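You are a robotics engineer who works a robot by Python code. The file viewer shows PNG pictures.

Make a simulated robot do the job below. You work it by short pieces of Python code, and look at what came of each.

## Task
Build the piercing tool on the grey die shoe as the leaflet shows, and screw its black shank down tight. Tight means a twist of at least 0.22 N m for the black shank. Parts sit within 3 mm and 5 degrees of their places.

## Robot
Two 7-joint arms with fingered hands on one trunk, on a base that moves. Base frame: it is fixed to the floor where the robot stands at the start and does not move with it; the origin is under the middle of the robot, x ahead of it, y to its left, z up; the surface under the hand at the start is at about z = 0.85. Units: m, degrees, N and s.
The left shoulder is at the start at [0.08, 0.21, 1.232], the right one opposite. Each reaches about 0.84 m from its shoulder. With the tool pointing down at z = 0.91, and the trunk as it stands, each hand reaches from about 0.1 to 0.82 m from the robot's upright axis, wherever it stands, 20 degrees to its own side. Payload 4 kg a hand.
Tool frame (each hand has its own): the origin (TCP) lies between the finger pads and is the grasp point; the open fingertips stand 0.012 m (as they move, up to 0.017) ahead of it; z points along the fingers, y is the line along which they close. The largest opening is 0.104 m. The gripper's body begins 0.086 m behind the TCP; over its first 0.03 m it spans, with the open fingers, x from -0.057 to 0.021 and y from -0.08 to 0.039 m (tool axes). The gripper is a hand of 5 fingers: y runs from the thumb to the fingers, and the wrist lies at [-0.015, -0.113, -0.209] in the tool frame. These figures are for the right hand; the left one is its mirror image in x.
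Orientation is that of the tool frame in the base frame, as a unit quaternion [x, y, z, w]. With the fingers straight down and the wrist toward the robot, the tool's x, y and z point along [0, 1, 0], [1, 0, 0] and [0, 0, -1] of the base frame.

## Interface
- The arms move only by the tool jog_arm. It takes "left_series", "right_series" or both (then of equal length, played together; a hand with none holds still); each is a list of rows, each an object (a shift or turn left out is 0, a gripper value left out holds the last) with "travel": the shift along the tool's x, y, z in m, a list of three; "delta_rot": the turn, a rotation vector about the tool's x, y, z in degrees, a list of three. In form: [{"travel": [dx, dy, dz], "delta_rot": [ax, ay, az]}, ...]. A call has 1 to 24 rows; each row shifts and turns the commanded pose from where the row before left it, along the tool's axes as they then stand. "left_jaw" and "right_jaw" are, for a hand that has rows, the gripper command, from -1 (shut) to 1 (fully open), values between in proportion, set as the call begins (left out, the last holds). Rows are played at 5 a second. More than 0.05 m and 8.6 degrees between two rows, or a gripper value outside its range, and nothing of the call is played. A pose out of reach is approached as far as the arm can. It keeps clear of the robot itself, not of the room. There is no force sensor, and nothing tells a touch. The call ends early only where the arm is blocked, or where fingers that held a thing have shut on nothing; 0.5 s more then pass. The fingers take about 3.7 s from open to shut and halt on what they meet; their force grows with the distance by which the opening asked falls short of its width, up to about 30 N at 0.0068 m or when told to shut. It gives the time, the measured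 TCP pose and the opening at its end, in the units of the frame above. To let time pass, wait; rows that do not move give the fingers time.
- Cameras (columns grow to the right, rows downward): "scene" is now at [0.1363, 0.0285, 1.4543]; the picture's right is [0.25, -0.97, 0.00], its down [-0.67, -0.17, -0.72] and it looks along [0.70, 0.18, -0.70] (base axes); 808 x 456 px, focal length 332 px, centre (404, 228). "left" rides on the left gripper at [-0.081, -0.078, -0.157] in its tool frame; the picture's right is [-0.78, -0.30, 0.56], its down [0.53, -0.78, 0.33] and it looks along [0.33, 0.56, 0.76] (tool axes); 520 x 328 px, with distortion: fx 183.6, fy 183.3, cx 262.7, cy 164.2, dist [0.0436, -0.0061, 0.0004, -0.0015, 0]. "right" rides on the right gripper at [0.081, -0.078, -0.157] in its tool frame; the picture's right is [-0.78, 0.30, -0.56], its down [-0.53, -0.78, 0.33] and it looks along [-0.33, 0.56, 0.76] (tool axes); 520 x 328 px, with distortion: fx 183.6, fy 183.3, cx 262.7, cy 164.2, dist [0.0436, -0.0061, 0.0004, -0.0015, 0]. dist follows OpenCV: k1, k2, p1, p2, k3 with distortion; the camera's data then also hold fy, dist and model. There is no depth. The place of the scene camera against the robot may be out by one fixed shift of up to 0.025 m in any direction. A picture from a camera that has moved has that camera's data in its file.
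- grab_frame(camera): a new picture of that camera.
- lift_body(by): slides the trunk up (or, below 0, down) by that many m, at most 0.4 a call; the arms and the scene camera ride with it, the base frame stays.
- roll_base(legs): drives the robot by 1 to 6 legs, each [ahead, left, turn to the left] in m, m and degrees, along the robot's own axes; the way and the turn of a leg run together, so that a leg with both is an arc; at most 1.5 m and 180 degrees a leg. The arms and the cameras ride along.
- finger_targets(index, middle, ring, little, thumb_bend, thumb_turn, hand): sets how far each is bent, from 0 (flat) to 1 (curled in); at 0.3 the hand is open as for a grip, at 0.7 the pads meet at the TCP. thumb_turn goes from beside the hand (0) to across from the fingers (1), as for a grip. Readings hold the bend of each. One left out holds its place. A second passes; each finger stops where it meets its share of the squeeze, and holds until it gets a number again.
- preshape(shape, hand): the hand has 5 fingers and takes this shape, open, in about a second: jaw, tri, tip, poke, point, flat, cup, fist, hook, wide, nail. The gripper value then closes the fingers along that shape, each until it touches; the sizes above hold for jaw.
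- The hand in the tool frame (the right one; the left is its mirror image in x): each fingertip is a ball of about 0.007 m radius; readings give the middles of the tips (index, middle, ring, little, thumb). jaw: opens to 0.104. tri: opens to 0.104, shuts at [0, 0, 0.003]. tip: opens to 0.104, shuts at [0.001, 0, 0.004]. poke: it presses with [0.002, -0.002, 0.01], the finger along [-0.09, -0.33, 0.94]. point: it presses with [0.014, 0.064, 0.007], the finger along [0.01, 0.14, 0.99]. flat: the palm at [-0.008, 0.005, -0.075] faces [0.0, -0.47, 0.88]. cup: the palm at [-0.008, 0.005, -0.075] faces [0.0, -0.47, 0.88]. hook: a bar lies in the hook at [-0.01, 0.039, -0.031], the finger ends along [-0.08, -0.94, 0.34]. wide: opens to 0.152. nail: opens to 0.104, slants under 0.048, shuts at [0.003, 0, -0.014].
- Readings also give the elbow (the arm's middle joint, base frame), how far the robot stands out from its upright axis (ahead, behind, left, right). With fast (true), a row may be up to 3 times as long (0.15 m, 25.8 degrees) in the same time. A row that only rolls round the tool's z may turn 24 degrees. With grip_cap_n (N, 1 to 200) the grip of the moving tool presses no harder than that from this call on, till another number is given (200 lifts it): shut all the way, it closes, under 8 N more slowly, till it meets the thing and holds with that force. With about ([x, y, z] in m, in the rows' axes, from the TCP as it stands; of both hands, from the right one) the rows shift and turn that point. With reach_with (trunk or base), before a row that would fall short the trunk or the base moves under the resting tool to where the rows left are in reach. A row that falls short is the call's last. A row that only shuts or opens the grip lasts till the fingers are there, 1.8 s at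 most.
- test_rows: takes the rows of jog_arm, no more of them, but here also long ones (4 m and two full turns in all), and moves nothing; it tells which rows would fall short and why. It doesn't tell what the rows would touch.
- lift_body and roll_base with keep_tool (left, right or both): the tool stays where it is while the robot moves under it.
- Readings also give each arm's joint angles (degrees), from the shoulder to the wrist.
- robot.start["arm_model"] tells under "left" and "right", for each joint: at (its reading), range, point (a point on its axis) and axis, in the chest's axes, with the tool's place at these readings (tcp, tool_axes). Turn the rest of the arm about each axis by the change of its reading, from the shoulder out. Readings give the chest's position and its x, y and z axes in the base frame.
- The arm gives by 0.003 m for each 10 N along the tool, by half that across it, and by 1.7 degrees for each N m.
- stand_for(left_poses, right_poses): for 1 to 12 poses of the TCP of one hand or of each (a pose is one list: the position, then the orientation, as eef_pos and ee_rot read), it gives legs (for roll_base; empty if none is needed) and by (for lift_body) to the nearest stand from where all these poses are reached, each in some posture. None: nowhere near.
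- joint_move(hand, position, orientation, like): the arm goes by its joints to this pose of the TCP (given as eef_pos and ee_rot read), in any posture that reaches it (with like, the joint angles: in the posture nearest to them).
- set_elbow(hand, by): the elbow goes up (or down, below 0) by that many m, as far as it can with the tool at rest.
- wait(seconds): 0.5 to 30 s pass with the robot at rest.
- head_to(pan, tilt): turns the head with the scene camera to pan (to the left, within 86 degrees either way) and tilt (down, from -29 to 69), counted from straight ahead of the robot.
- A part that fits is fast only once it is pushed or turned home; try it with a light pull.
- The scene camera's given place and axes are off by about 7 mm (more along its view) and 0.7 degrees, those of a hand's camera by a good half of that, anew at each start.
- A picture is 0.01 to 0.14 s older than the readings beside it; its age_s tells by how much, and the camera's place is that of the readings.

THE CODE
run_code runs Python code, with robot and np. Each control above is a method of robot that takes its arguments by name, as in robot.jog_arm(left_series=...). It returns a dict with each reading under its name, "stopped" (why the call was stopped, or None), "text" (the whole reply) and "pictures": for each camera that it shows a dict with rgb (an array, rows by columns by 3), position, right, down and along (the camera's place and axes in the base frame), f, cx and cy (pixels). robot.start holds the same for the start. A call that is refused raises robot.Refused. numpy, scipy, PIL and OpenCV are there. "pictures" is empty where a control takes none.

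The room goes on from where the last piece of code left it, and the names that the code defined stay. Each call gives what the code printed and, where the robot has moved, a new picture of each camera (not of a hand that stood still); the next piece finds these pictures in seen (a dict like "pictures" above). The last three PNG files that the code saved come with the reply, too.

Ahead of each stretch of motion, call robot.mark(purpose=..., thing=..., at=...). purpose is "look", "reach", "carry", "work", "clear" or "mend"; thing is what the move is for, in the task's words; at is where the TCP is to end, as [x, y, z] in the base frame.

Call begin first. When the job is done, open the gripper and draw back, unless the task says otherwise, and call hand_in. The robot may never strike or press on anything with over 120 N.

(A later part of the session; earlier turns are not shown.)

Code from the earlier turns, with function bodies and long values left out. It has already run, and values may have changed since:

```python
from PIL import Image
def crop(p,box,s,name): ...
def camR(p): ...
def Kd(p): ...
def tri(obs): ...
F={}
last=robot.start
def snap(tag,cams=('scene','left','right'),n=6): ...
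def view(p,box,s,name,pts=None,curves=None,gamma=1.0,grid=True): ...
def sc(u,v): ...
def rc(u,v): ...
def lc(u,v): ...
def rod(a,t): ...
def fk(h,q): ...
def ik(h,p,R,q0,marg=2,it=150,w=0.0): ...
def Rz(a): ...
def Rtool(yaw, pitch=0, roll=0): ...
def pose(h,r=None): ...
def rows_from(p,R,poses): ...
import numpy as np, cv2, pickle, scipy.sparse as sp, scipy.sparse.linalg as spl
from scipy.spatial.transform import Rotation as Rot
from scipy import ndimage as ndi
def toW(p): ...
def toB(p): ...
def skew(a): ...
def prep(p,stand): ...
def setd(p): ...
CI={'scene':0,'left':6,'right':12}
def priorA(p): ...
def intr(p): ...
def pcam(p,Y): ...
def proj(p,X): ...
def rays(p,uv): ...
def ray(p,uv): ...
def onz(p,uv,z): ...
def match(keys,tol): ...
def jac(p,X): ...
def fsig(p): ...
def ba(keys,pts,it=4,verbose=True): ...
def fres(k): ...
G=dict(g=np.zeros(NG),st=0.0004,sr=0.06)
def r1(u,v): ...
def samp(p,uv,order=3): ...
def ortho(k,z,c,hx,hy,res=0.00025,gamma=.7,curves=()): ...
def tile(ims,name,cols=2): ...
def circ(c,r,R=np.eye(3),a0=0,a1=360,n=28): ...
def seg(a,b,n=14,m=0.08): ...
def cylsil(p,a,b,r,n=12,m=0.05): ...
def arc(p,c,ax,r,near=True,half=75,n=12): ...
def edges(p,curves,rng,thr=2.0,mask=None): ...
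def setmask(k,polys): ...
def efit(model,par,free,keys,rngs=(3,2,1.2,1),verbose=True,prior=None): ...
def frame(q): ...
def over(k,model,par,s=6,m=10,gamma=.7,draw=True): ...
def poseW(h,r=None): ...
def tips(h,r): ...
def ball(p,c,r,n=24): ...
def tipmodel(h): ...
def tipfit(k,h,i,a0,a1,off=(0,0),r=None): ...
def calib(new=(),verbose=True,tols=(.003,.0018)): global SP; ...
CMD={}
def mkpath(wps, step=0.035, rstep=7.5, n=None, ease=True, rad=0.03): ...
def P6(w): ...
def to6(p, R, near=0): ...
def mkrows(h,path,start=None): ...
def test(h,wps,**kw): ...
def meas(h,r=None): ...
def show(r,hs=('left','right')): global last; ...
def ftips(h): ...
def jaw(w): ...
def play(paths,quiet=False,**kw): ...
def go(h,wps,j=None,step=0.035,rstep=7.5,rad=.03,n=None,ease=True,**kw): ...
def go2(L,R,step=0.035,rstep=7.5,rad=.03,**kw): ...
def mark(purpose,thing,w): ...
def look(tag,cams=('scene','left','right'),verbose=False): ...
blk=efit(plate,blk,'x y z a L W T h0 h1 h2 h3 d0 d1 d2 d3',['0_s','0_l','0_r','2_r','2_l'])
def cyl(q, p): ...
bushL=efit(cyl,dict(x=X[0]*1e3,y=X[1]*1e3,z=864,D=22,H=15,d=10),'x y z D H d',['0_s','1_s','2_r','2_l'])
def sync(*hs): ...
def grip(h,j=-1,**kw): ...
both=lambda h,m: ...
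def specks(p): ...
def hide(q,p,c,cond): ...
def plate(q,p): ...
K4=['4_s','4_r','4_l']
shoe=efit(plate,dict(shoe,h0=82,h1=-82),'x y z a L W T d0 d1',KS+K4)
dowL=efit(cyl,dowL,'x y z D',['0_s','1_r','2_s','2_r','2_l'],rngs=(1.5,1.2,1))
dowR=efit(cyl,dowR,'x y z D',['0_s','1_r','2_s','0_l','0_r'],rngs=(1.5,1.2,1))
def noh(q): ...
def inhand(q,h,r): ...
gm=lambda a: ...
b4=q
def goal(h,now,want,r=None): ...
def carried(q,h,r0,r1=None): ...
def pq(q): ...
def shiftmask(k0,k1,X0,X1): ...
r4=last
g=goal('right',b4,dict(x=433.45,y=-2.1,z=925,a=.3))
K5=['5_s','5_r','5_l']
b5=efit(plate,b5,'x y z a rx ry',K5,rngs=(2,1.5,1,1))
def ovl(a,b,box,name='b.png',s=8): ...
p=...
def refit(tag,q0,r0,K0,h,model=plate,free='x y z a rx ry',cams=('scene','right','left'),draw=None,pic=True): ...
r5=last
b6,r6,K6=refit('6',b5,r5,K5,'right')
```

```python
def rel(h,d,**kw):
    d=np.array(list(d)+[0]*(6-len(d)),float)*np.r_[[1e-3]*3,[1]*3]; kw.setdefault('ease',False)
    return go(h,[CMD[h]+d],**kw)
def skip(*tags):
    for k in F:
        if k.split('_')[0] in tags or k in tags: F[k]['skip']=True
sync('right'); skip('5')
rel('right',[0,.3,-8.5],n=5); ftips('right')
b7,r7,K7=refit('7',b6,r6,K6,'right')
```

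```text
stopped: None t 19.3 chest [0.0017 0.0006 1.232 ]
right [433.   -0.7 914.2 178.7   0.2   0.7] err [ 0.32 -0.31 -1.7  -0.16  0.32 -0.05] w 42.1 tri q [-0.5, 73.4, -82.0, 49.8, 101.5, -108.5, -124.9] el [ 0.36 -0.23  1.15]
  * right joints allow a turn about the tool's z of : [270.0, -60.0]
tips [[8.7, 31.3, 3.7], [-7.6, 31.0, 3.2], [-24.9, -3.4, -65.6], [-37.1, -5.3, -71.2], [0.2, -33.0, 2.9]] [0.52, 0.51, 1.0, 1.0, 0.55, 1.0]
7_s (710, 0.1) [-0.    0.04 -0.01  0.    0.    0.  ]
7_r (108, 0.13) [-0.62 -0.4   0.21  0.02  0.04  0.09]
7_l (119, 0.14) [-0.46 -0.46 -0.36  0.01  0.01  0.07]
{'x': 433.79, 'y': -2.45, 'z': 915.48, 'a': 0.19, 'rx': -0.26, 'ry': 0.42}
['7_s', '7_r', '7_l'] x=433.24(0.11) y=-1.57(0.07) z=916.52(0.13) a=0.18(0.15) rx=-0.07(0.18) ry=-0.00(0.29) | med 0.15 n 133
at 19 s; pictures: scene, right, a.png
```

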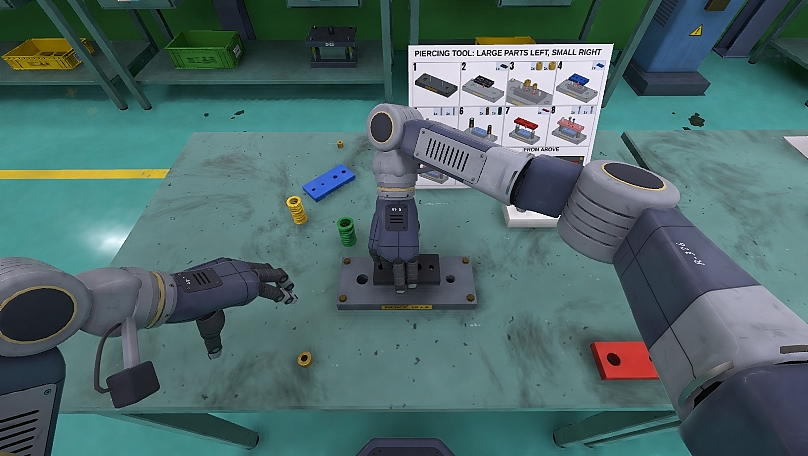

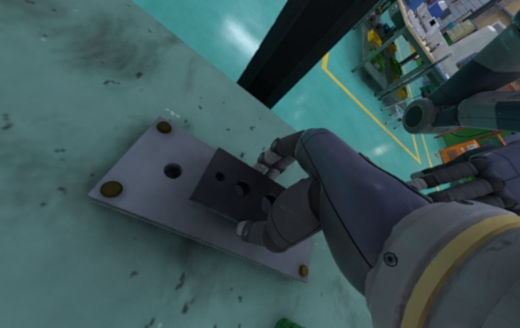

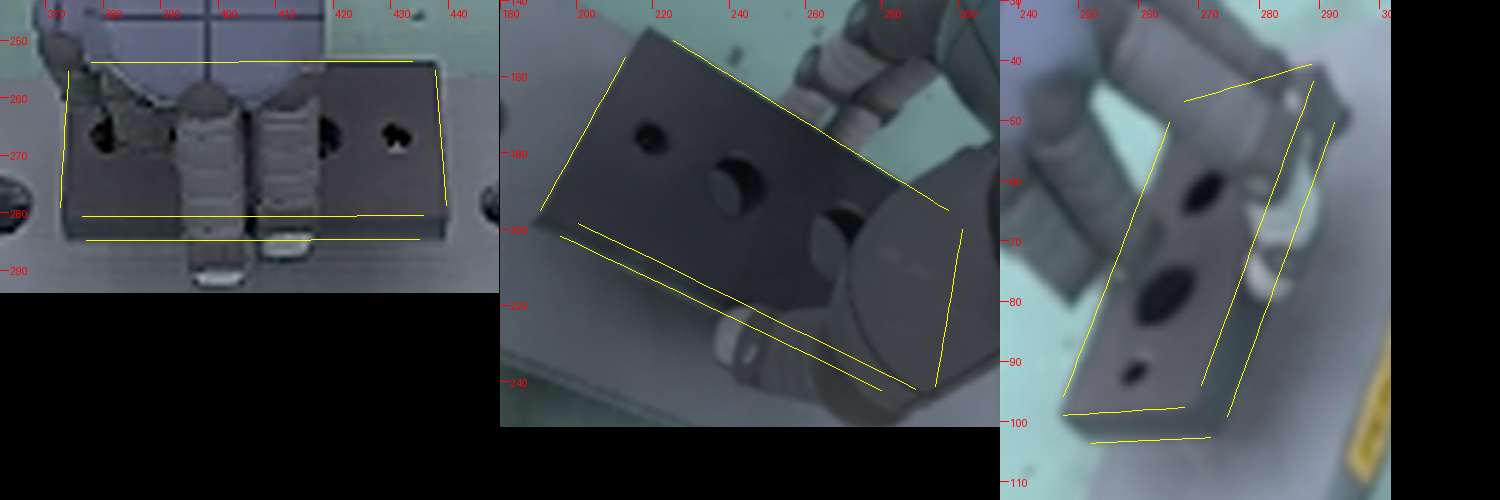

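```python
G['st']=.0005; skip('6')
rel('right',[0,-.4,-30.0],n=8); ftips('right')
b8,r8,K8=refit('8',b7,r7,K7,'right')
```

```text
stopped: None t 21.2 chest [0.0016 0.     1.2322]
right [431.9  -0.7 887.6 178.8   0.    0.6] err [-0.76  0.07  1.7  -0.    0.13 -0.19] w 42.1 tri q [-1.3, 71.5, -84.2, 47.3, 100.7, -105.8, -127.8] el [ 0.36 -0.22  1.13]
  * right joints allow a turn about the tool's z of : [210.0, -50.0]
tips [[8.7, 31.3, 3.7], [-9.1, 30.6, 3.9], [-24.9, -3.4, -65.6], [-37.1, -5.3, -71.2], [0.2, -33.0, 2.9]] [0.52, 0.51, 1.0, 1.0, 0.55, 1.0]
8_s (730, 0.11) [ 0.14 -0.12  0.    0.    0.01  0.  ]
8_r (79, 0.13) [ 0.22 -0.29  0.31 -0.02  0.02 -0.  ]
8_l (129, 0.12) [-0.42  0.54  0.54  0.03  0.05 -0.01]
{'x': 432.16, 'y': -1.59, 'z': 889.92, 'a': 0.34, 'rx': 0.06, 'ry': -0.19}
['8_s', '8_r', '8_l'] x=432.91(0.11) y=-1.58(0.06) z=889.93(0.15) a=-0.04(0.15) rx=-0.21(0.22) ry=-2.12(0.38) | med 0.11 n 125
at 21 s; pictures: scene, right, a.png
```

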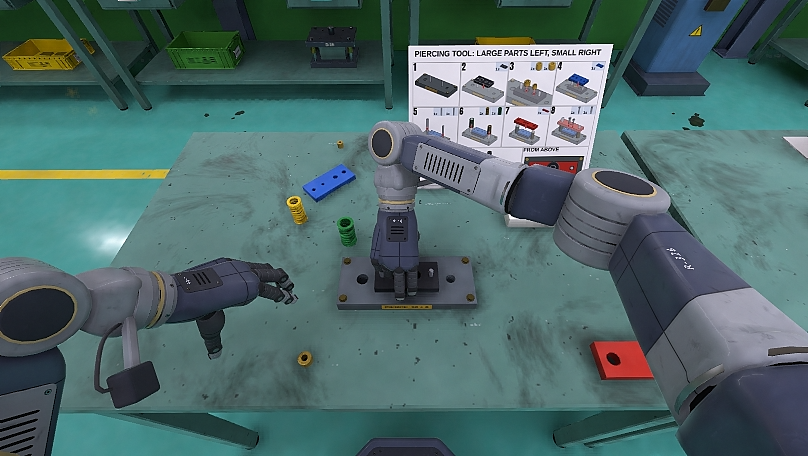

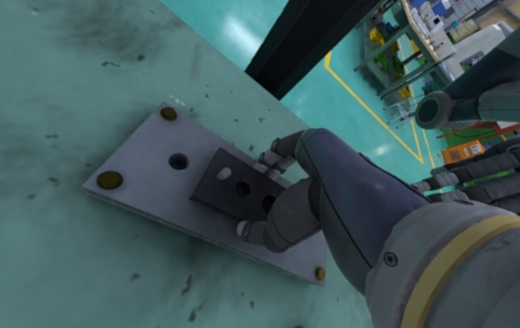

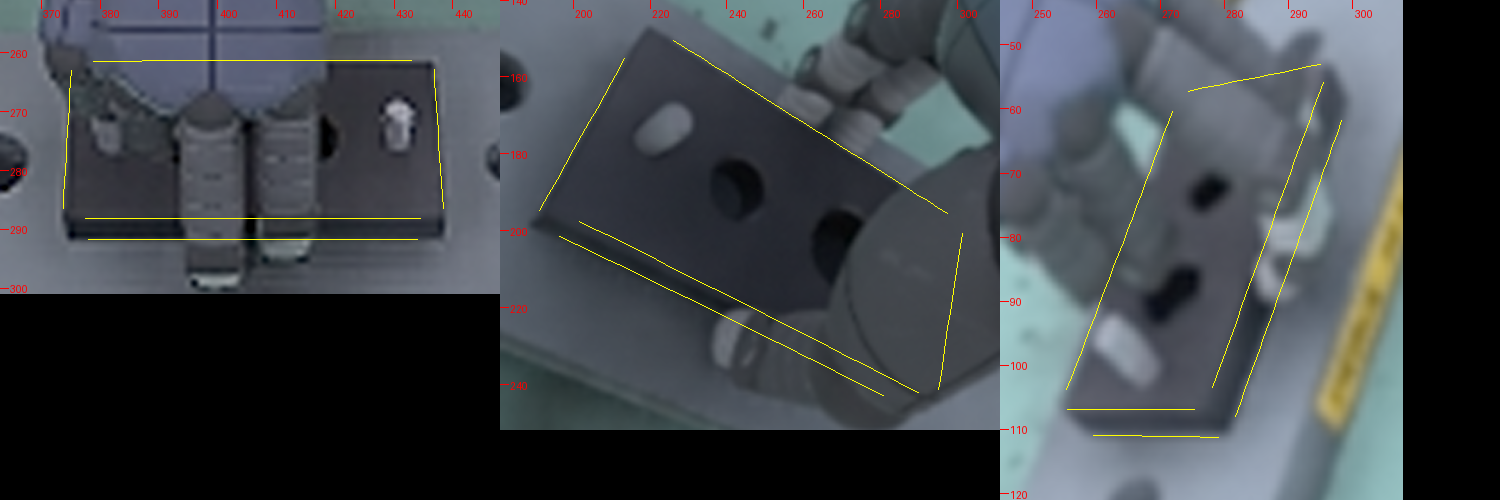

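```python
setmask('8_l',[[(215,0),(270,20),(292,55),(298,82),(290,94),(282,92),(282,72),(272,68),(266,94),(240,94),(215,62)],[(256,90),(266,90),(271,103),(263,105)]])
b8=efit(plate,b8,'x y z a rx ry',K8); efit(plate,dict(b8,rx=0,ry=0),'x y z a',K8)
mark('work','black die plate',[.432,-.0007,.887])
rel('right',[0.4,0,-4.5],n=3); ftips('right')
b9,r9,K9=refit('9',b8,r8,K8,'right')
efit(plate,dict(b9,rx=0,ry=0),'x y z a',K9)
print(F['9_r']['t']-F['8_r']['t'],F['8_r']['t']-F['7_r']['t'])
```

```text
['8_s', '8_r', '8_l'] x=432.90(0.11) y=-1.58(0.06) z=889.92(0.15) a=-0.05(0.14) rx=-0.21(0.21) ry=-2.15(0.41) | med 0.11 n 128
['8_s', '8_r', '8_l'] x=433.14(0.10) y=-1.61(0.07) z=889.65(0.14) a=0.23(0.15) | med 0.19 n 133
stopped: None t 21.9 chest [ 0.001  -0.0002  1.2323]
right [431.6  -0.7 887.8 178.9   0.1   0.6] err [-1.48  0.08  6.4   0.09  0.23 -0.12] w 42.3 tri q [-1.6, 71.4, -84.1, 46.7, 100.6, -105.9, -128.2] el [ 0.36 -0.22  1.14]
  * right joints allow a turn about the tool's z of : [210.0, -50.0]
tips [[8.7, 31.3, 3.7], [-9.1, 30.6, 3.9], [-24.9, -3.4, -65.6], [-37.1, -5.3, -71.2], [0.2, -33.0, 2.9]] [0.52, 0.51, 1.0, 1.0, 0.55, 1.0]
9_s (740, 0.11) [ 0.06  0.07  0.01 -0.    0.01  0.01]
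9_r (77, 0.12) [ 0.37 -0.73 -0.48 -0.03 -0.    0.04]
9_l (133, 0.13) [-0.39  0.51  0.41  0.02  0.03 -0.01]
{'x': 432.59, 'y': -1.56, 'z': 890.12, 'a': 0.04, 'rx': -0.27, 'ry': -2.06}
['9_s', '9_r', '9_l'] x=432.90(0.11) y=-1.54(0.07) z=890.05(0.15) a=0.36(0.18) rx=0.22(0.23) ry=-0.31(0.50) | med 0.16 n 128
['9_s', '9_r', '9_l'] x=433.00(0.09) y=-1.49(0.07) z=889.87(0.13) a=0.31(0.13) | med 0.18 n 131
[ 0.0003  0.0004 -0.0009] [-0.0002 -0.0004 -0.0269]
at 22 s; pictures: scene, a.png
```

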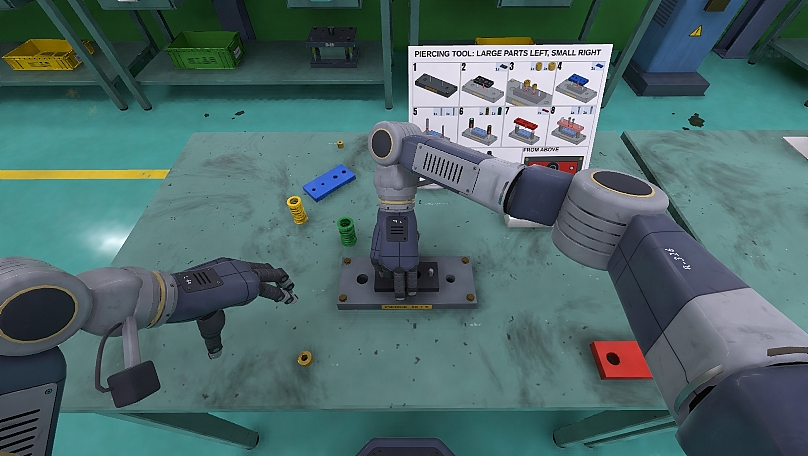

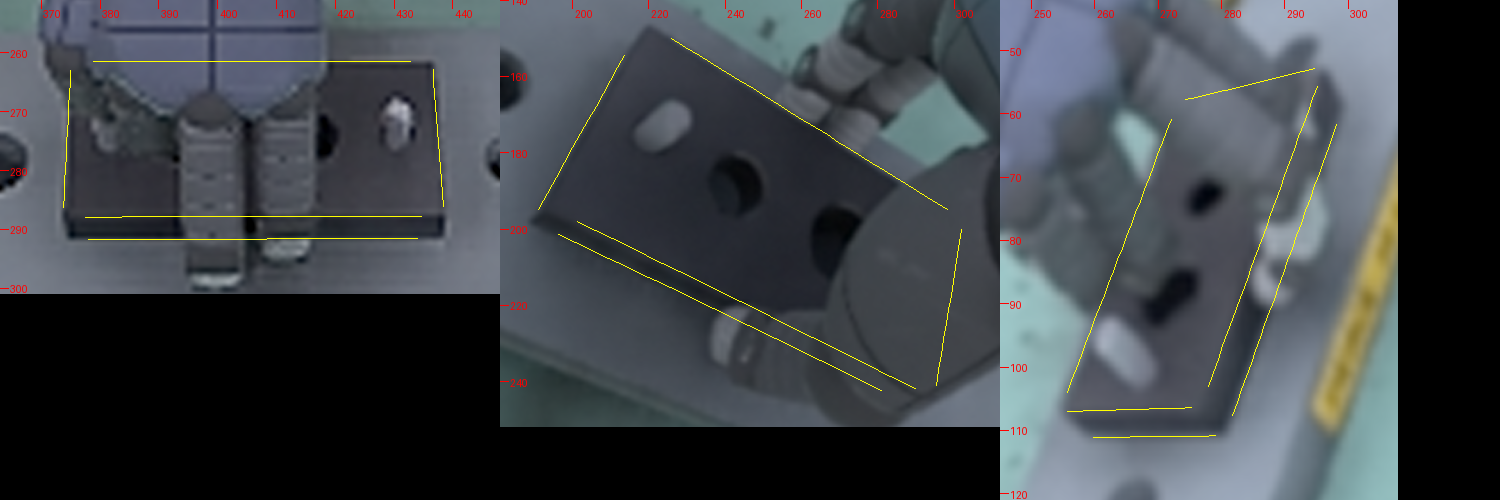

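```python
mark('clear','black die plate',[.39,-.19,.92])
rel('right',[0,0,6.5],n=4,j=jaw(.074))
sync()
mark('reach','large brass bush',[.293,.1647,.864])
show(robot.preshape(shape='tri',hand='left'),['left'])
go2([[.293,.1647,.90,-100]],[[.432,-.001,.945,178],[.42,-.10,.955,110],[.39,-.19,.92,45]],left_jaw=jaw(.040),rstep=8.3); ftips('left')
skip('7','8','9')
look('10')
K=['10_s','10_r','10_l']
bS=efit(plate,dict(b9,rx=0,ry=0),'x y z a rx ry L W T',['10_s','10_r'])
bushL=efit(cyl,bushL,'x y z D H d',['0_s','1_s','2_r','2_l','3_r','4_l'])
tile([over('10_s',plate,bS,700),over('10_r',plate,bS,700),over('10_l',both('left',cyl),bushL,700)],'a.png')
```

```text
stopped: None t 23.2 chest [ 0.0018 -0.0004  1.232 ]
right [431.4  -1.  888.1 178.5   0.2   0.7] err [-1.68 -0.17  0.2  -0.32  0.32 -0.05] w 75.7 tri q [-1.5, 71.3, -83.8, 47.1, 100.5, -105.9, -127.4] el [ 0.36 -0.22  1.13]
  * right joints allow a turn about the tool's z of : [280.0, -50.0]
stopped: None t 24.1 chest [ 0.0019 -0.0004  1.2321]
left [313.1 215.1 966.5 -45.4  -0.    0. ] err [ 0.09 -0.04  0.    0.    0.    0.  ] w 102.0 tri q [104.4, 34.7, -86.3, 134.3, 64.3, -94.2, -25.8] el [0.02 0.37 0.98]
stopped: None t 29.1 chest [ 0.0001 -0.0005  1.2334]
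left [293.8 163.3 898.6 -99.9  -0.   -0.1] err [ 0.79 -1.4  -1.4   0.08 -0.01 -0.11] w 39.9 tri q [84.9, 38.8, -92.9, 116.0, 77.2, -96.3, -67.9] el [0.08 0.4  1.  ]
right [ 392.  -191.1  918.7   45.3    0.1    0.2] err [ 1.96 -1.08 -1.3   0.29  0.06  0.25] w 72.8 tri q [84.2, 51.8, -95.9, 118.1, 62.3, -66.7, -14.5] el [ 0.08 -0.45  1.05]
  * left joints allow a turn about the tool's z of : [200.0, -140.0]
  * right joints allow a turn about the tool's z of : [90.0, -190.0]
tips [[-9.0, 27.2, 4.2], [8.7, 27.5, 3.6], [24.5, -6.8, -55.4], [36.9, -8.0, -62.0], [-0.1, -28.2, 3.4]] [0.55, 0.55, 0.95, 0.96, 0.55, 1.0]
10_s (670, 0.13) [ 0.15  0.    0.09 -0.01  0.02  0.  ]
10_l (74, 0.18) [ 0.66  0.67  0.03  0.08 -0.03  0.05]
10_r (123, 0.13) [-0.42 -0.41  0.16 -0.05 -0.01  0.08]
['10_s', '10_r'] x=433.06(0.13) y=-2.02(0.13) z=889.72(0.17) a=0.04(0.13) rx=-0.03(0.17) ry=-0.23(0.32) L=115.89(0.24) W=55.12(0.23) T=14.90(0.19) | med 0.07 n 204
['0_s', '1_s', '2_r', '2_l', '3_r', '4_l'] x=292.80(0.04) y=164.68(0.04) z=864.49(0.12) D=21.91(0.06) H=14.27(0.20) d=10.11(0.07) | med 0.13 n 531
at 29 s; pictures: scene, right, left, a.png
```

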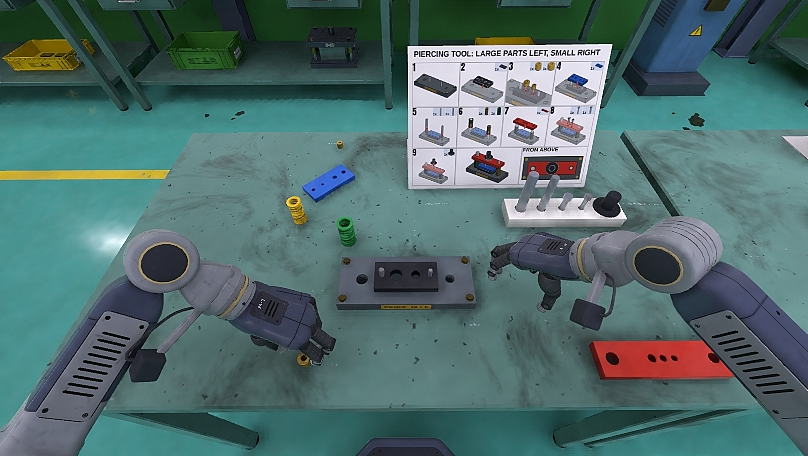

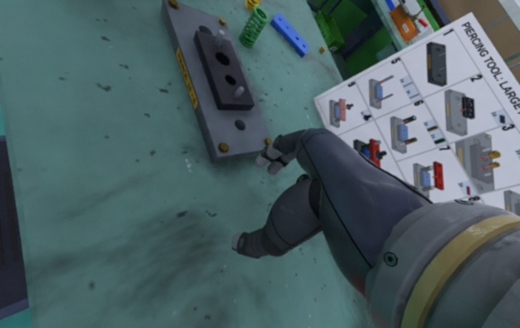

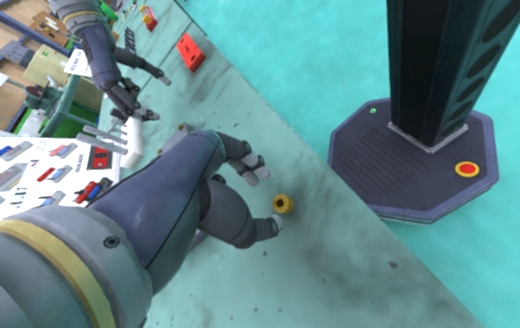

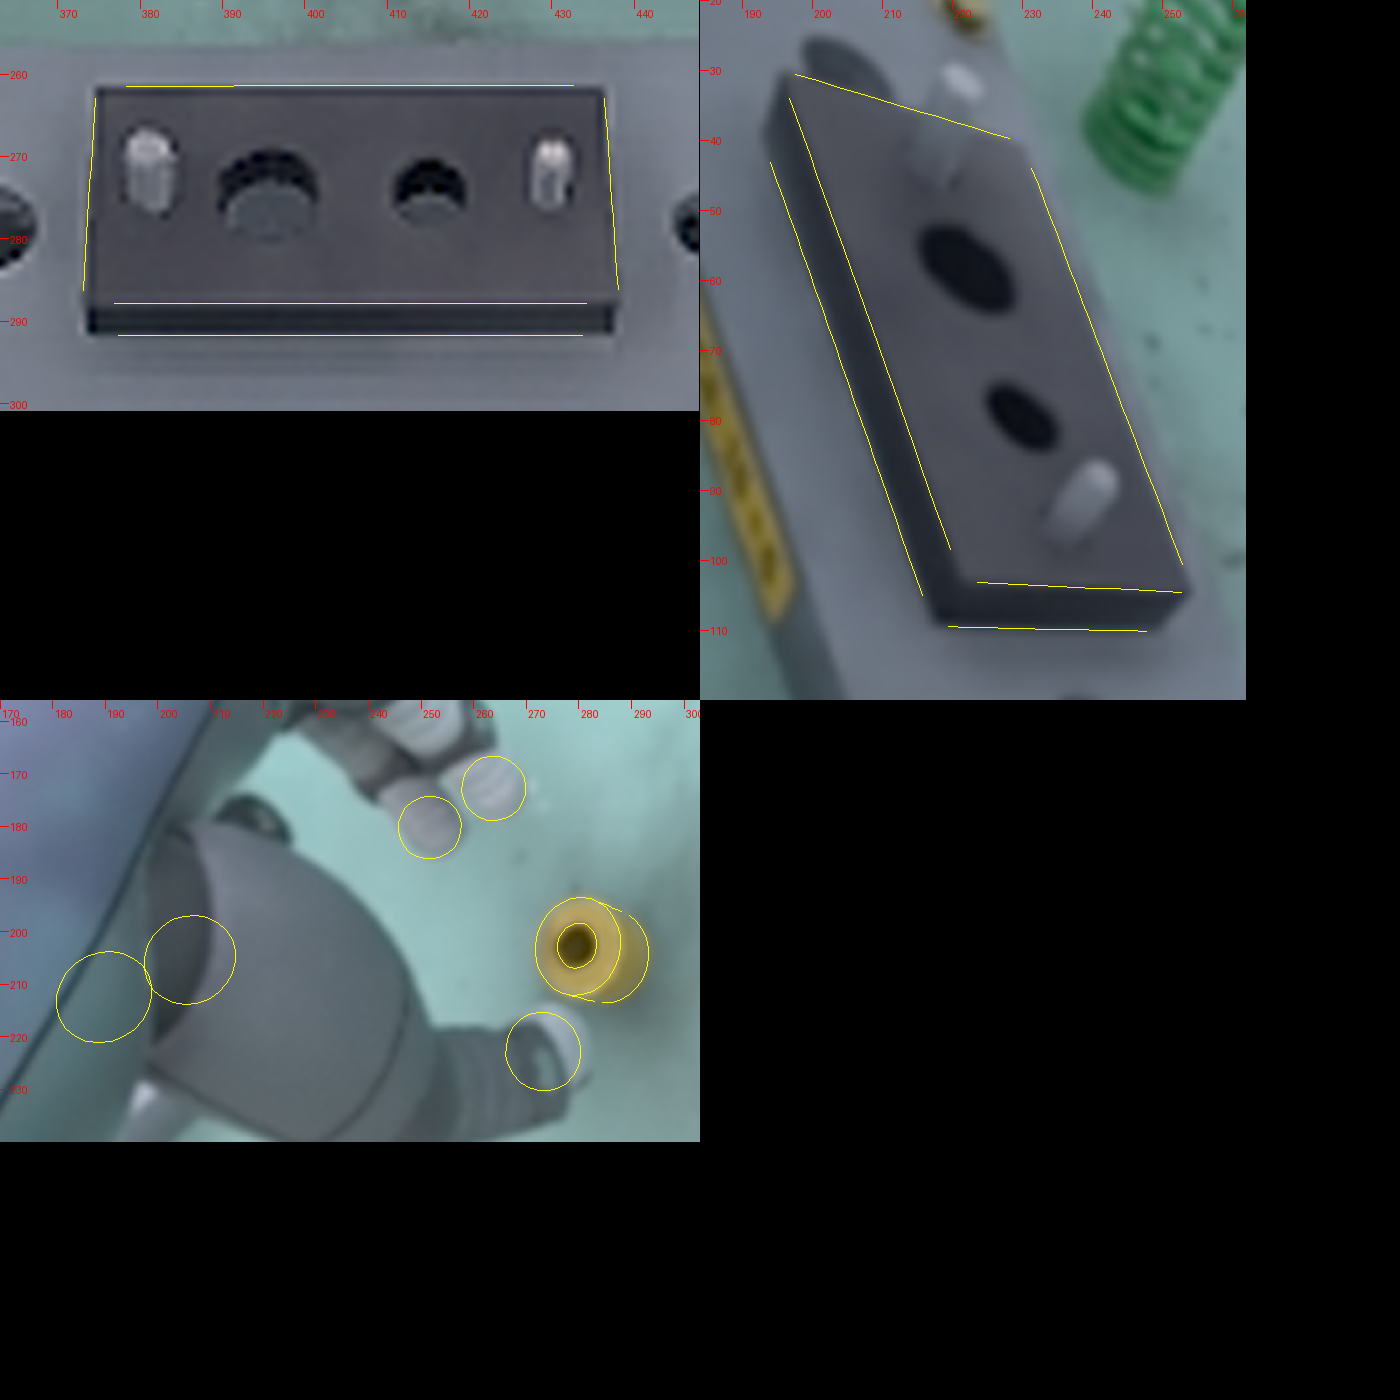

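```python
def mount(h):
    ts=[];Rs=[]
    for k,p in F.items():
        if p['cam']==h:
            tp,tR=pose(h,p['read']); ts.append(tR.T@(p['position']-tp)); Rs.append(tR.T@camR(p))
    return np.median(ts,0),Rot.from_matrix(Rs).mean().as_matrix()
def visT(h,tag):
    p=F[tag+'_'+h[0]];t,R=mount(h);i=CI[h];d=G['g'][i:i+6]
    t=t+R@d[:3];R=R@Rot.from_rotvec(d[3:]).as_matrix();Rt=p['R']@R.T
    return p['t']-Rt@t,Rt
def vsync(h,tag):
    CMD[h]=to6(*visT(h,tag),near=CMD[h][3]); print('vis',h,np.round(CMD[h]*np.r_[[1e3]*3,[1]*3],2))
def goal(h,now,want):
    c,R=frame(now);c2,R2=frame(want);p,Rr=P6(CMD[h]);D=R2@R.T
    return to6(c2+D@(p-c),D@Rr,near=CMD[h][3])
def carried(q,h,t0,t1):
    c,R=frame(q);p0,Ra=visT(h,t0);p1,Rb=visT(h,t1);D=Rb@Ra.T;c=(p1+D@(c-p0))*1e3;e=Rot.from_matrix(D@R).as_euler('xyz',degrees=True)
    return dict(q,x=c[0],y=c[1],z=c[2],rx=e[0],ry=e[1],a=e[2])
def unyaw(q):
    z=frame(q)[1][:,2]; return dict(q,a=0,rx=float(np.degrees(-np.arcsin(z[1]))),ry=float(np.degrees(np.arctan2(z[0],z[2]))))
def inhand(q,h,tag):
    c,R=frame(q);p,Rr=visT(h,tag);return np.round(Rr.T@(c-p)*1e3,2),np.round(np.degrees(Rr.T@R[:,2])[:2],2)
print(mount('left')[0],mount('right')[0])
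bS=efit(plate,dict(bS,d0=9,d1=22.5,d2=16.5,d3=7,rx=0,ry=0),'x y z a d1 d2',['10_s','10_r'])
bushL=efit(cyl,dict(bushL,rx=0,ry=0,a=0),'x y z D H d',['2_r','2_l','3_r','4_l','10_l'])
vsync('left','10')
go('left',[[bushL['x']/1e3+.0002,bushL['y']/1e3+.001,.8643,-100]],step=.015)
grip('left',-1,grip_cap_n=10)
look('11',('left','scene'))
tile([over('11_l',lambda q,p:cyl(q,p)+[tipmodel('left')(q,p)[i] for i in (0,1,4)],bushL,700),over('11_s',cyl,bushL,700,20)],'a.png')
```

```text
[-0.0822 -0.0791 -0.1569] [ 0.0817 -0.0782 -0.1573]
['10_s', '10_r'] x=433.20(0.08) y=-1.91(0.09) z=889.51(0.12) a=0.02(0.07) d1=21.69(0.18) d2=16.19(0.18) | med 0.10 n 426
['2_r', '2_l', '3_r', '4_l', '10_l'] x=292.83(0.04) y=164.69(0.04) z=864.31(0.10) D=21.99(0.05) H=13.97(0.20) d=10.03(0.07) | med 0.15 n 435
vis left [293.18 162.68 898.53 -99.95   0.    -0.01]
stopped: None t 30.3 chest [ 0.     -0.0005  1.2334]
left [292.9 165.1 864.5 -99.9  -0.   -0.1] err [-0.15 -0.55  0.2   0.08 -0.01 -0.11] w 39.9 tri q [89.7, 36.8, -99.5, 112.3, 73.4, -93.0, -73.6] el [0.06 0.39 1.  ]
  * left joints allow a turn about the tool's z of : [200.0, -90.0]
stopped: None t 32.2 chest [ 0.     -0.0005  1.2334]
left [291.4 166.6 865.7 -99.9  -0.   -0.1] err [-1.65  0.87  1.4   0.08 -0.01 -0.11] w 15.3 tri q [89.8, 36.9, -99.5, 112.3, 73.5, -93.1, -73.7] el [0.06 0.39 1.  ]
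  * left joints allow a turn about the tool's z of : [200.0, -90.0]
tips [[-8.4, 14.5, 4.4], [8.8, 15.6, 2.8], [24.4, -6.1, -60.4], [36.3, -7.6, -65.9], [0.5, -14.5, 3.3]] [0.64, 0.64, 0.99, 1.0, 0.65, 1.0]
11_l (62, 0.19) [-0.55  0.16 -0.3  -0.02  0.05  0.05]
11_s (788, 0.1) [ 0.11 -0.01  0.04 -0.01  0.01  0.  ]
at 32 s; pictures: scene, left, a.png
```

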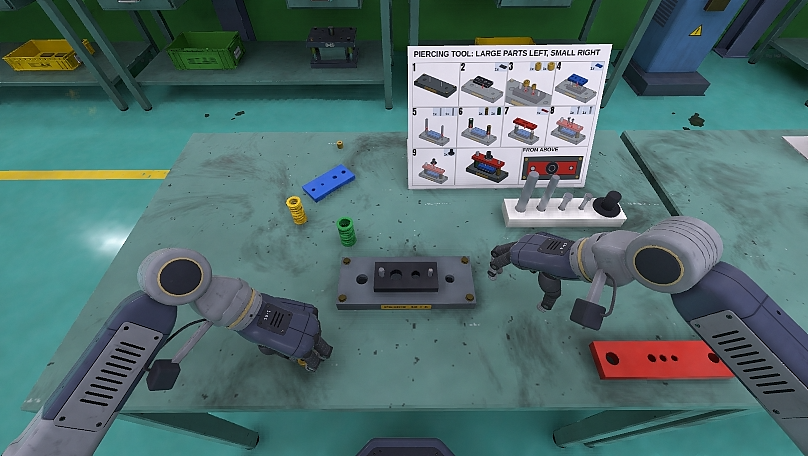

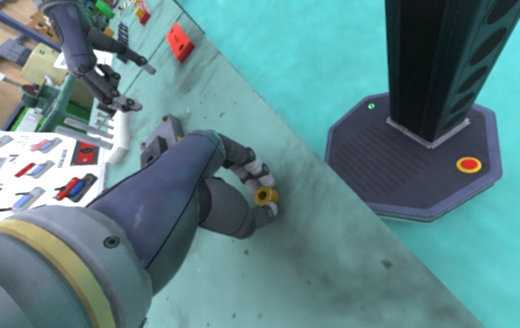

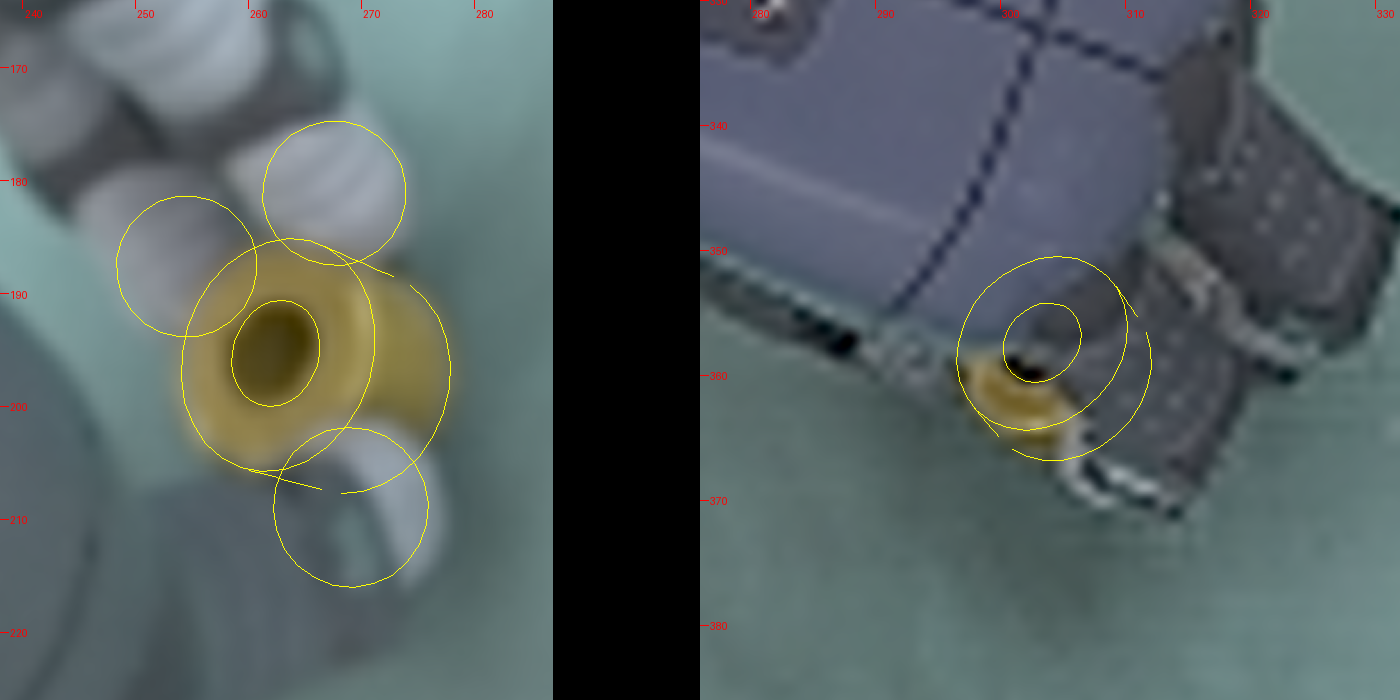

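```python
def discmask(k,h,ids=(4,),r=.0095,polys=()):
    p=F[k]; T=tips(h,p['read']); setmask(k,[proj(p,ball(p,T[i],r)) for i in ids]+list(polys))
discmask('11_l','left',polys=[[(250,208),(262,204),(270,204),(270,230),(250,230)]])
u11=efit(cyl,bushL,'x y',['11_l']); efit(cyl,u11,'x y rx ry',['11_l']); print(inhand(u11,'left','11'))
vsync('left','11'); skip('11_s')
g=goal('left',u11,dict(x=433.2,y=16.1,z=908.5,a=-50)); print(g)
mark('carry','large brass bush',[g[0],g[1],.901])
go('left',[[.295,.163,.925,-104],[g[0],g[1],.945,-150],g],step=.03)
look('12')
u12=unyaw(carried(u11,'left','11','12')); pq(u12)
tile([over(k,cyl,u12,500,15) for k in ('12_l','12_r','12_s')],'a.png',3)
```

```text
['11_l'] x=293.02(0.11) y=164.57(0.14) | med 0.26 n 66
['11_l'] x=293.12(0.13) y=164.16(0.10) rx=5.26(1.07) ry=0.66(1.12) | med 0.14 n 66
(array([0.43, 1.49, 0.41]), array([-0.01,  0.  ]))
vis left [292.85 166.1  864.71 -99.97   0.    -0.01]
[   0.4343    0.0172    0.9089 -149.9735    0.0035   -0.0078]
stopped: None t 34.9 chest [ 0.0014 -0.0027  1.2319]
left [ 436.5   16.7  909.9 -150.     0.    -0.1] err [ 2.21 -0.52  0.99  0.01  0.04 -0.1 ] w 14.4 tri q [11.8, 64.5, -71.7, 61.1, 95.2, -101.1, -101.2] el [0.34 0.28 1.1 ]
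  * left joints allow a turn about the tool's z of : [80.0, -180.0]
12_s (582, 0.12) [ 0.04  0.03  0.03 -0.01  0.    0.  ]
12_l (69, 0.1) [ 1.08  0.42  0.16 -0.01 -0.02  0.01]
12_r (116, 0.11) [-0.22  0.7   0.73  0.06 -0.06 -0.04]
{'x': 433.93, 'y': 14.4, 'z': 909.25, 'a': 0.0, 'rx': 0.03, 'ry': -0.05}
at 35 s; pictures: scene, left, a.png
```

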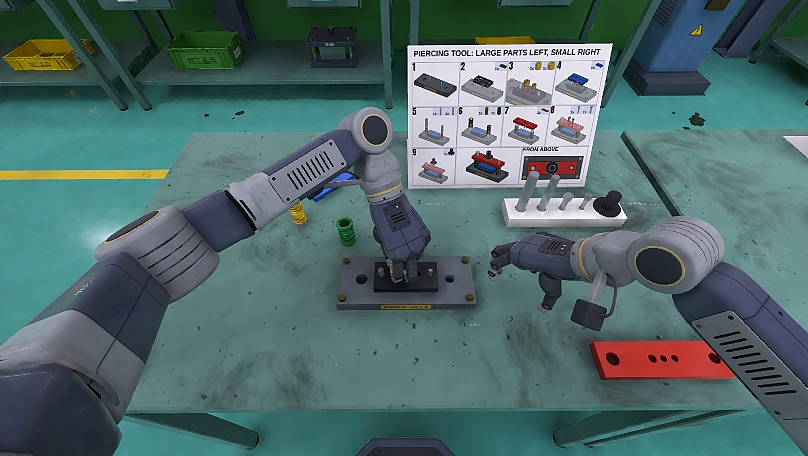

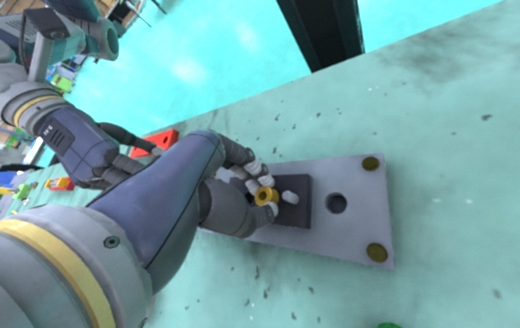

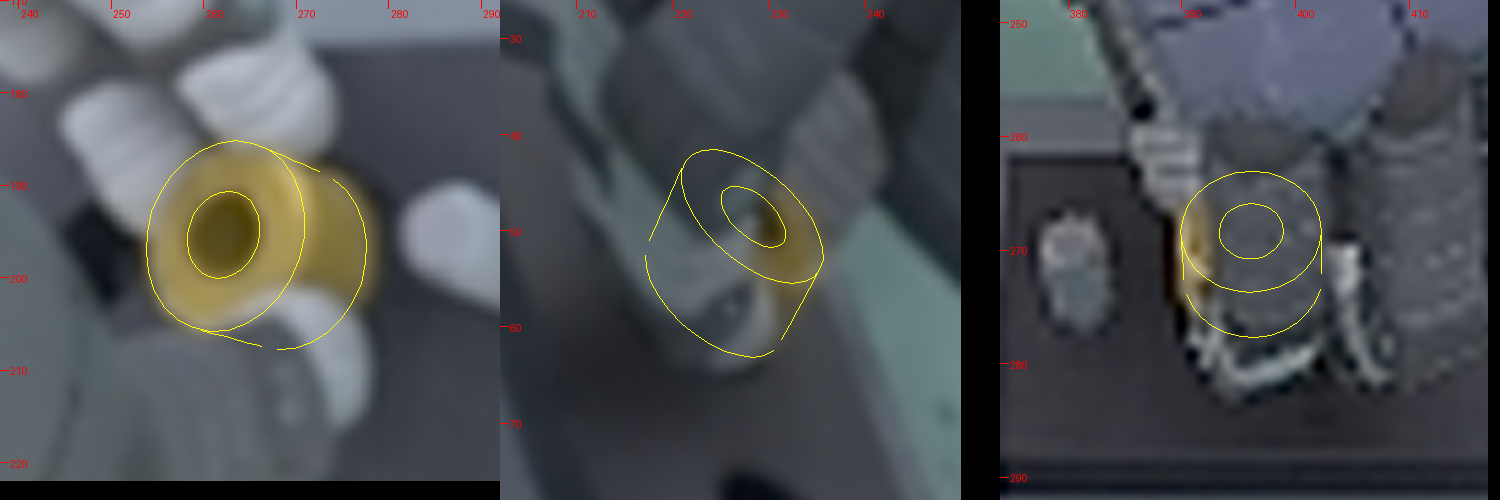

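```python
def keepmask(k,polys):
    setmask(k,polys); F[k]['mask']=~F[k]['mask']
F['12_l']['mask']=F['11_l']['mask']
keepmask('12_r',[[(229,46),(238,48),(238,58),(230,60),(230,54)]]); keepmask('12_s',[[(388,267),(391,267),(391,274),(388,274)]])
u12.update(H=15.2)
K12=['12_l','12_r','12_s']
q=efit(cyl,u12,'x y z rx ry',K12,rngs=(1.5,1.2,1,1)); c,R=frame(q); print('bottom',(c-R[:,2]*.0152)*1e3)
q2=efit(cyl,u12,'x y z',K12,rngs=(1.5,1.2,1,1))
q3=efit(cyl,u12,'x y rx ry',['12_l'],rngs=(1.5,1.2,1,1)); c,R=frame(q3); print('bottom',(c-R[:,2]*.0152)*1e3)
m=F['12_l']['mask']; setmask('12_l',[[(190,120),(260,150),(277,178),(281,215),(255,245),(190,245)]])
efit(plate,noh(bS),'x y a',['12_l']); efit(plate,shoe,'x y a',['12_l']); efit(cyl,dict(dowL,H=17),'x y',['12_l']); 
im=over('12_l',lambda q_,p:plate(bS,p)+cyl(dict(dowL,H=19),p),{},750,gamma=.6); F['12_l']['mask']=m
tile([over(k,cyl,q,500,10) for k in K12],'a.png',3); im.save('b.png')
```

```text
['12_l', '12_r', '12_s'] x=433.87(0.10) y=14.51(0.11) z=909.05(0.15) rx=2.09(0.79) ry=-1.07(1.32) | med 0.15 n 113
bottom [434.1582  15.0676 893.866 ]
['12_l', '12_r', '12_s'] x=433.92(0.09) y=14.77(0.11) z=909.15(0.13) | med 0.20 n 111
['12_l'] x=433.85(0.08) y=14.75(0.12) rx=0.62(1.13) ry=-5.91(1.41) | med 0.13 n 62
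bottom [435.4116  14.912  894.1357]
['12_l'] x=432.93(0.22) y=-2.32(0.13) a=0.09(0.34) | med 0.13 n 41
['12_l'] x=433.15(0.14) y=-2.09(0.08) a=0.54(0.10) | med 0.18 n 65
['12_l'] x=433.02(0.12) y=40.77(0.14) | med 0.26 n 42
at 35 s; pictures: a.png, b.png
```

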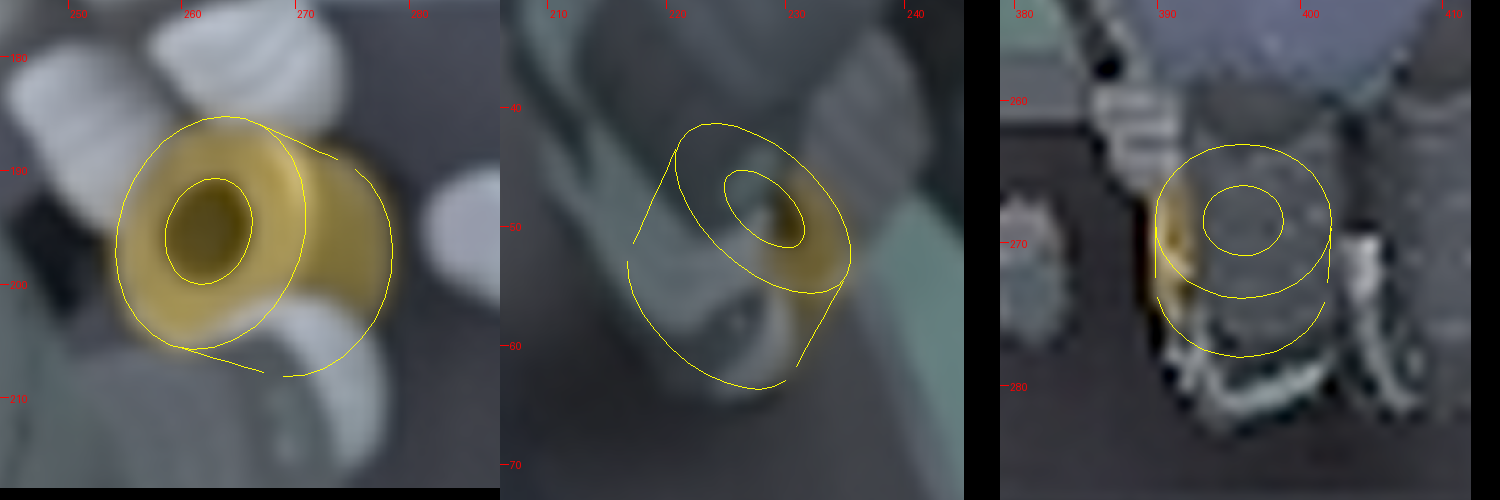

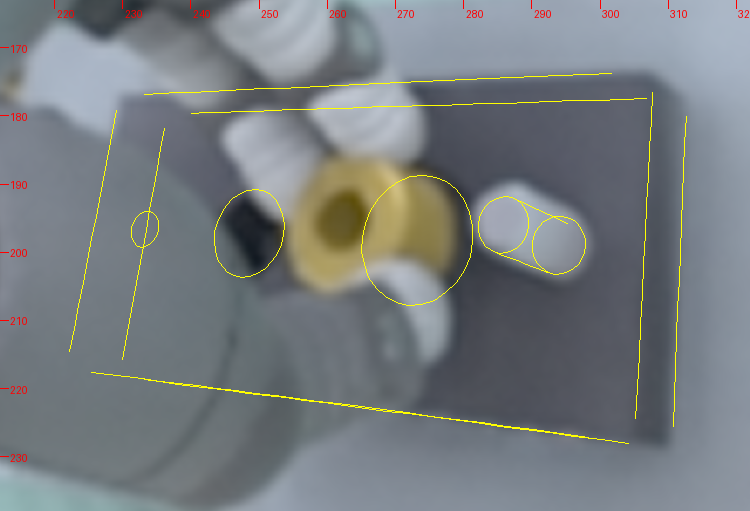

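```python
def setgam(g):
    for p in F.values():
        p.pop('spl',None)
    G['gam']=g
def samp(p,uv,order=3):
    if 'spl' not in p:
        g=G.get('gam',1); a=128/g*(p['img'].astype(float)/128)**g
        p['spl']=[ndi.spline_filter(a[...,c],3,mode='nearest') for c in range(3)]
    return np.stack([ndi.map_coordinates(p['spl'][c],[uv[...,1],uv[...,0]],order=3,prefilter=False,mode='nearest') for c in range(3)],-1)
for gam in (1,2.2):
    setgam(gam); print(gam)
    efit(plate,noh(blk),'x y z a L W T',['0_s','0_l','0_r','2_r','2_l'])
    efit(plate,b4,'x y z a rx ry L W T',K4)
    efit(plate,bS,'x y z a L W T d1 d2',['10_s','10_r'])
    efit(cyl,bushL,'x y z D H d',['2_r','2_l','3_r','4_l','10_l'])
    efit(cyl,dict(dowL,H=17,D=9),'x y z D',['12_l','10_s','10_r','12_s'])
    efit(cyl,dict(dowR,H=14,D=7),'x y z D',['9_r','10_s','10_r','12_s'])
setgam(1)
```

```text
1
['0_s', '0_l', '0_r', '2_r', '2_l'] x=317.93(0.07) y=12.58(0.07) z=864.34(0.13) a=185.90(0.08) L=115.47(0.14) W=55.29(0.11) T=14.27(0.25) | med 0.10 n 371
['4_s', '4_r', '4_l'] x=437.29(0.14) y=4.76(0.07) z=931.82(0.14) a=-0.19(0.17) rx=0.65(0.20) ry=0.00(0.25) L=114.97(0.20) W=54.48(0.18) T=14.76(0.24) | med 0.12 n 137
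['10_s', '10_r'] x=433.14(0.09) y=-1.95(0.10) z=889.55(0.12) a=0.03(0.07) L=115.95(0.17) W=55.30(0.10) T=14.82(0.14) d1=21.69(0.17) d2=16.18(0.18) | med 0.10 n 426
['2_r', '2_l', '3_r', '4_l', '10_l'] x=292.71(0.04) y=164.64(0.04) z=864.42(0.10) D=21.98(0.05) H=13.99(0.20) d=10.04(0.07) | med 0.15 n 435
['12_l', '10_s', '10_r', '12_s'] x=432.79(0.10) y=42.26(0.10) z=908.21(0.16) D=10.05(0.13) | med 0.15 n 138
['9_r', '10_s', '10_r', '12_s'] x=433.66(0.11) y=-45.87(0.08) z=905.05(0.21) D=7.73(0.13) | med 0.14 n 144
2.2
['0_s', '0_l', '0_r', '2_r', '2_l'] x=317.84(0.07) y=12.53(0.06) z=864.87(0.13) a=185.94(0.08) L=115.68(0.13) W=55.60(0.12) T=15.63(0.26) | med 0.09 n 371
['4_s', '4_r', '4_l'] x=437.05(0.17) y=4.79(0.08) z=932.41(0.19) a=-0.13(0.17) rx=0.72(0.21) ry=-0.31(0.37) L=115.50(0.22) W=54.29(0.34) T=15.66(0.26) | med 0.09 n 129
['10_s', '10_r'] x=433.09(0.10) y=-1.96(0.10) z=889.83(0.15) a=0.07(0.08) L=115.82(0.19) W=54.98(0.12) T=16.02(0.16) d1=23.13(0.26) d2=17.71(0.21) | med 0.09 n 417
['2_r', '2_l', '3_r', '4_l', '10_l'] x=292.68(0.04) y=164.59(0.04) z=864.68(0.10) D=21.61(0.07) H=14.88(0.27) d=10.75(0.06) | med 0.17 n 428
['12_l', '10_s', '10_r', '12_s'] x=432.74(0.08) y=42.46(0.11) z=908.13(0.17) D=9.46(0.13) | med 0.16 n 138
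['9_r', '10_s', '10_r', '12_s'] x=433.62(0.10) y=-45.91(0.08) z=904.97(0.20) D=7.22(0.14) | med 0.15 n 144
at 35 s; pictures: none, as the robot has not moved
```

```python
setgam(2.0); u12.update(H=16)
q=efit(cyl,u12,'x y z',K12,rngs=(1.5,1.2,1,1)); u12=q
vsync('left','12')
dx,dy=433.0-q['x'],15.9-q['y']; c=CMD['left']; mm=lambda *a:np.array(list(a)+[0]*(6-len(a)),float)*np.r_[[1e-3]*3,[1]*3]
print(dx,dy)
play({'left':np.array([c+mm(dx*.6,dy*.6,-1),c+mm(dx,dy,-2),c+mm(dx,dy,-3.2),c+mm(dx,dy,-4.5),c+mm(dx,dy,-6),c+mm(dx,dy,-7.5)])}); ftips('left')
def refit(tag,q0,t0,K0,h,model=plate,free='x y z a rx ry',cams=('scene','right','left'),draw=None,pic=True,rngs=(2.5,1.5,1,1)):
    look(tag,cams); K=[tag+'_'+k[-1] for k in K0]
    q=carried(q0,h,t0,tag)
    if model!=plate: q=unyaw(q)
    pq(q)
    for a,b in zip(K0,K):
        if 'mask' in F[a]: shiftmask(a,b,frame(q0)[0],frame(q)[0])
    q=efit(model,q,free,K,rngs=rngs)
    if pic: tile([over(k,model,dict(q,**(draw or {})),500) for k in K],'a.png',3)
    return q,K
u13,K13=refit('13',u12,'12',K12,'left',cyl,'x y z rx ry')
```

```text
['12_l', '12_r', '12_s'] x=433.99(0.09) y=14.65(0.12) z=909.10(0.15) | med 0.19 n 109
vis left [ 434.77   15.49  909.7  -150.18   -0.05   -0.03]
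-0.9905377236129311 1.2499691779614768
stopped: None t 36.4 chest [ 0.0014 -0.0032  1.232 ]
left [ 434.2   17.7  901.9 -149.9   -0.1   -0. ] err [ 0.39  0.93 -0.3   0.33 -0.06 -0.01] w 14.3 tri q [12.2, 63.8, -72.0, 61.2, 94.6, -100.7, -101.7] el [0.33 0.28 1.09]
  * left joints allow a turn about the tool's z of : [80.0, -180.0]
tips [[-9.1, 14.0, 3.6], [10.6, 15.4, 4.0], [25.0, -3.9, -65.5], [37.4, -4.8, -71.1], [-1.0, -13.8, 3.3]] [0.64, 0.64, 1.0, 1.0, 0.65, 1.0]
13_s (630, 0.12) [ 0.04 -0.01  0.02 -0.01  0.01  0.01]
13_r (128, 0.1) [-0.15  0.68  0.7   0.05 -0.05 -0.03]
13_l (74, 0.13) [ 1.31 -1.02 -0.25 -0.11 -0.06  0.01]
{'x': 433.03, 'y': 16.38, 'z': 902.88, 'a': 0.0, 'rx': 0.0, 'ry': -0.12}
['13_l', '13_r', '13_s'] x=432.93(0.09) y=15.93(0.10) z=903.08(0.15) rx=1.17(0.93) ry=-1.44(0.97) | med 0.15 n 108
at 36 s; pictures: scene, left, a.png
```

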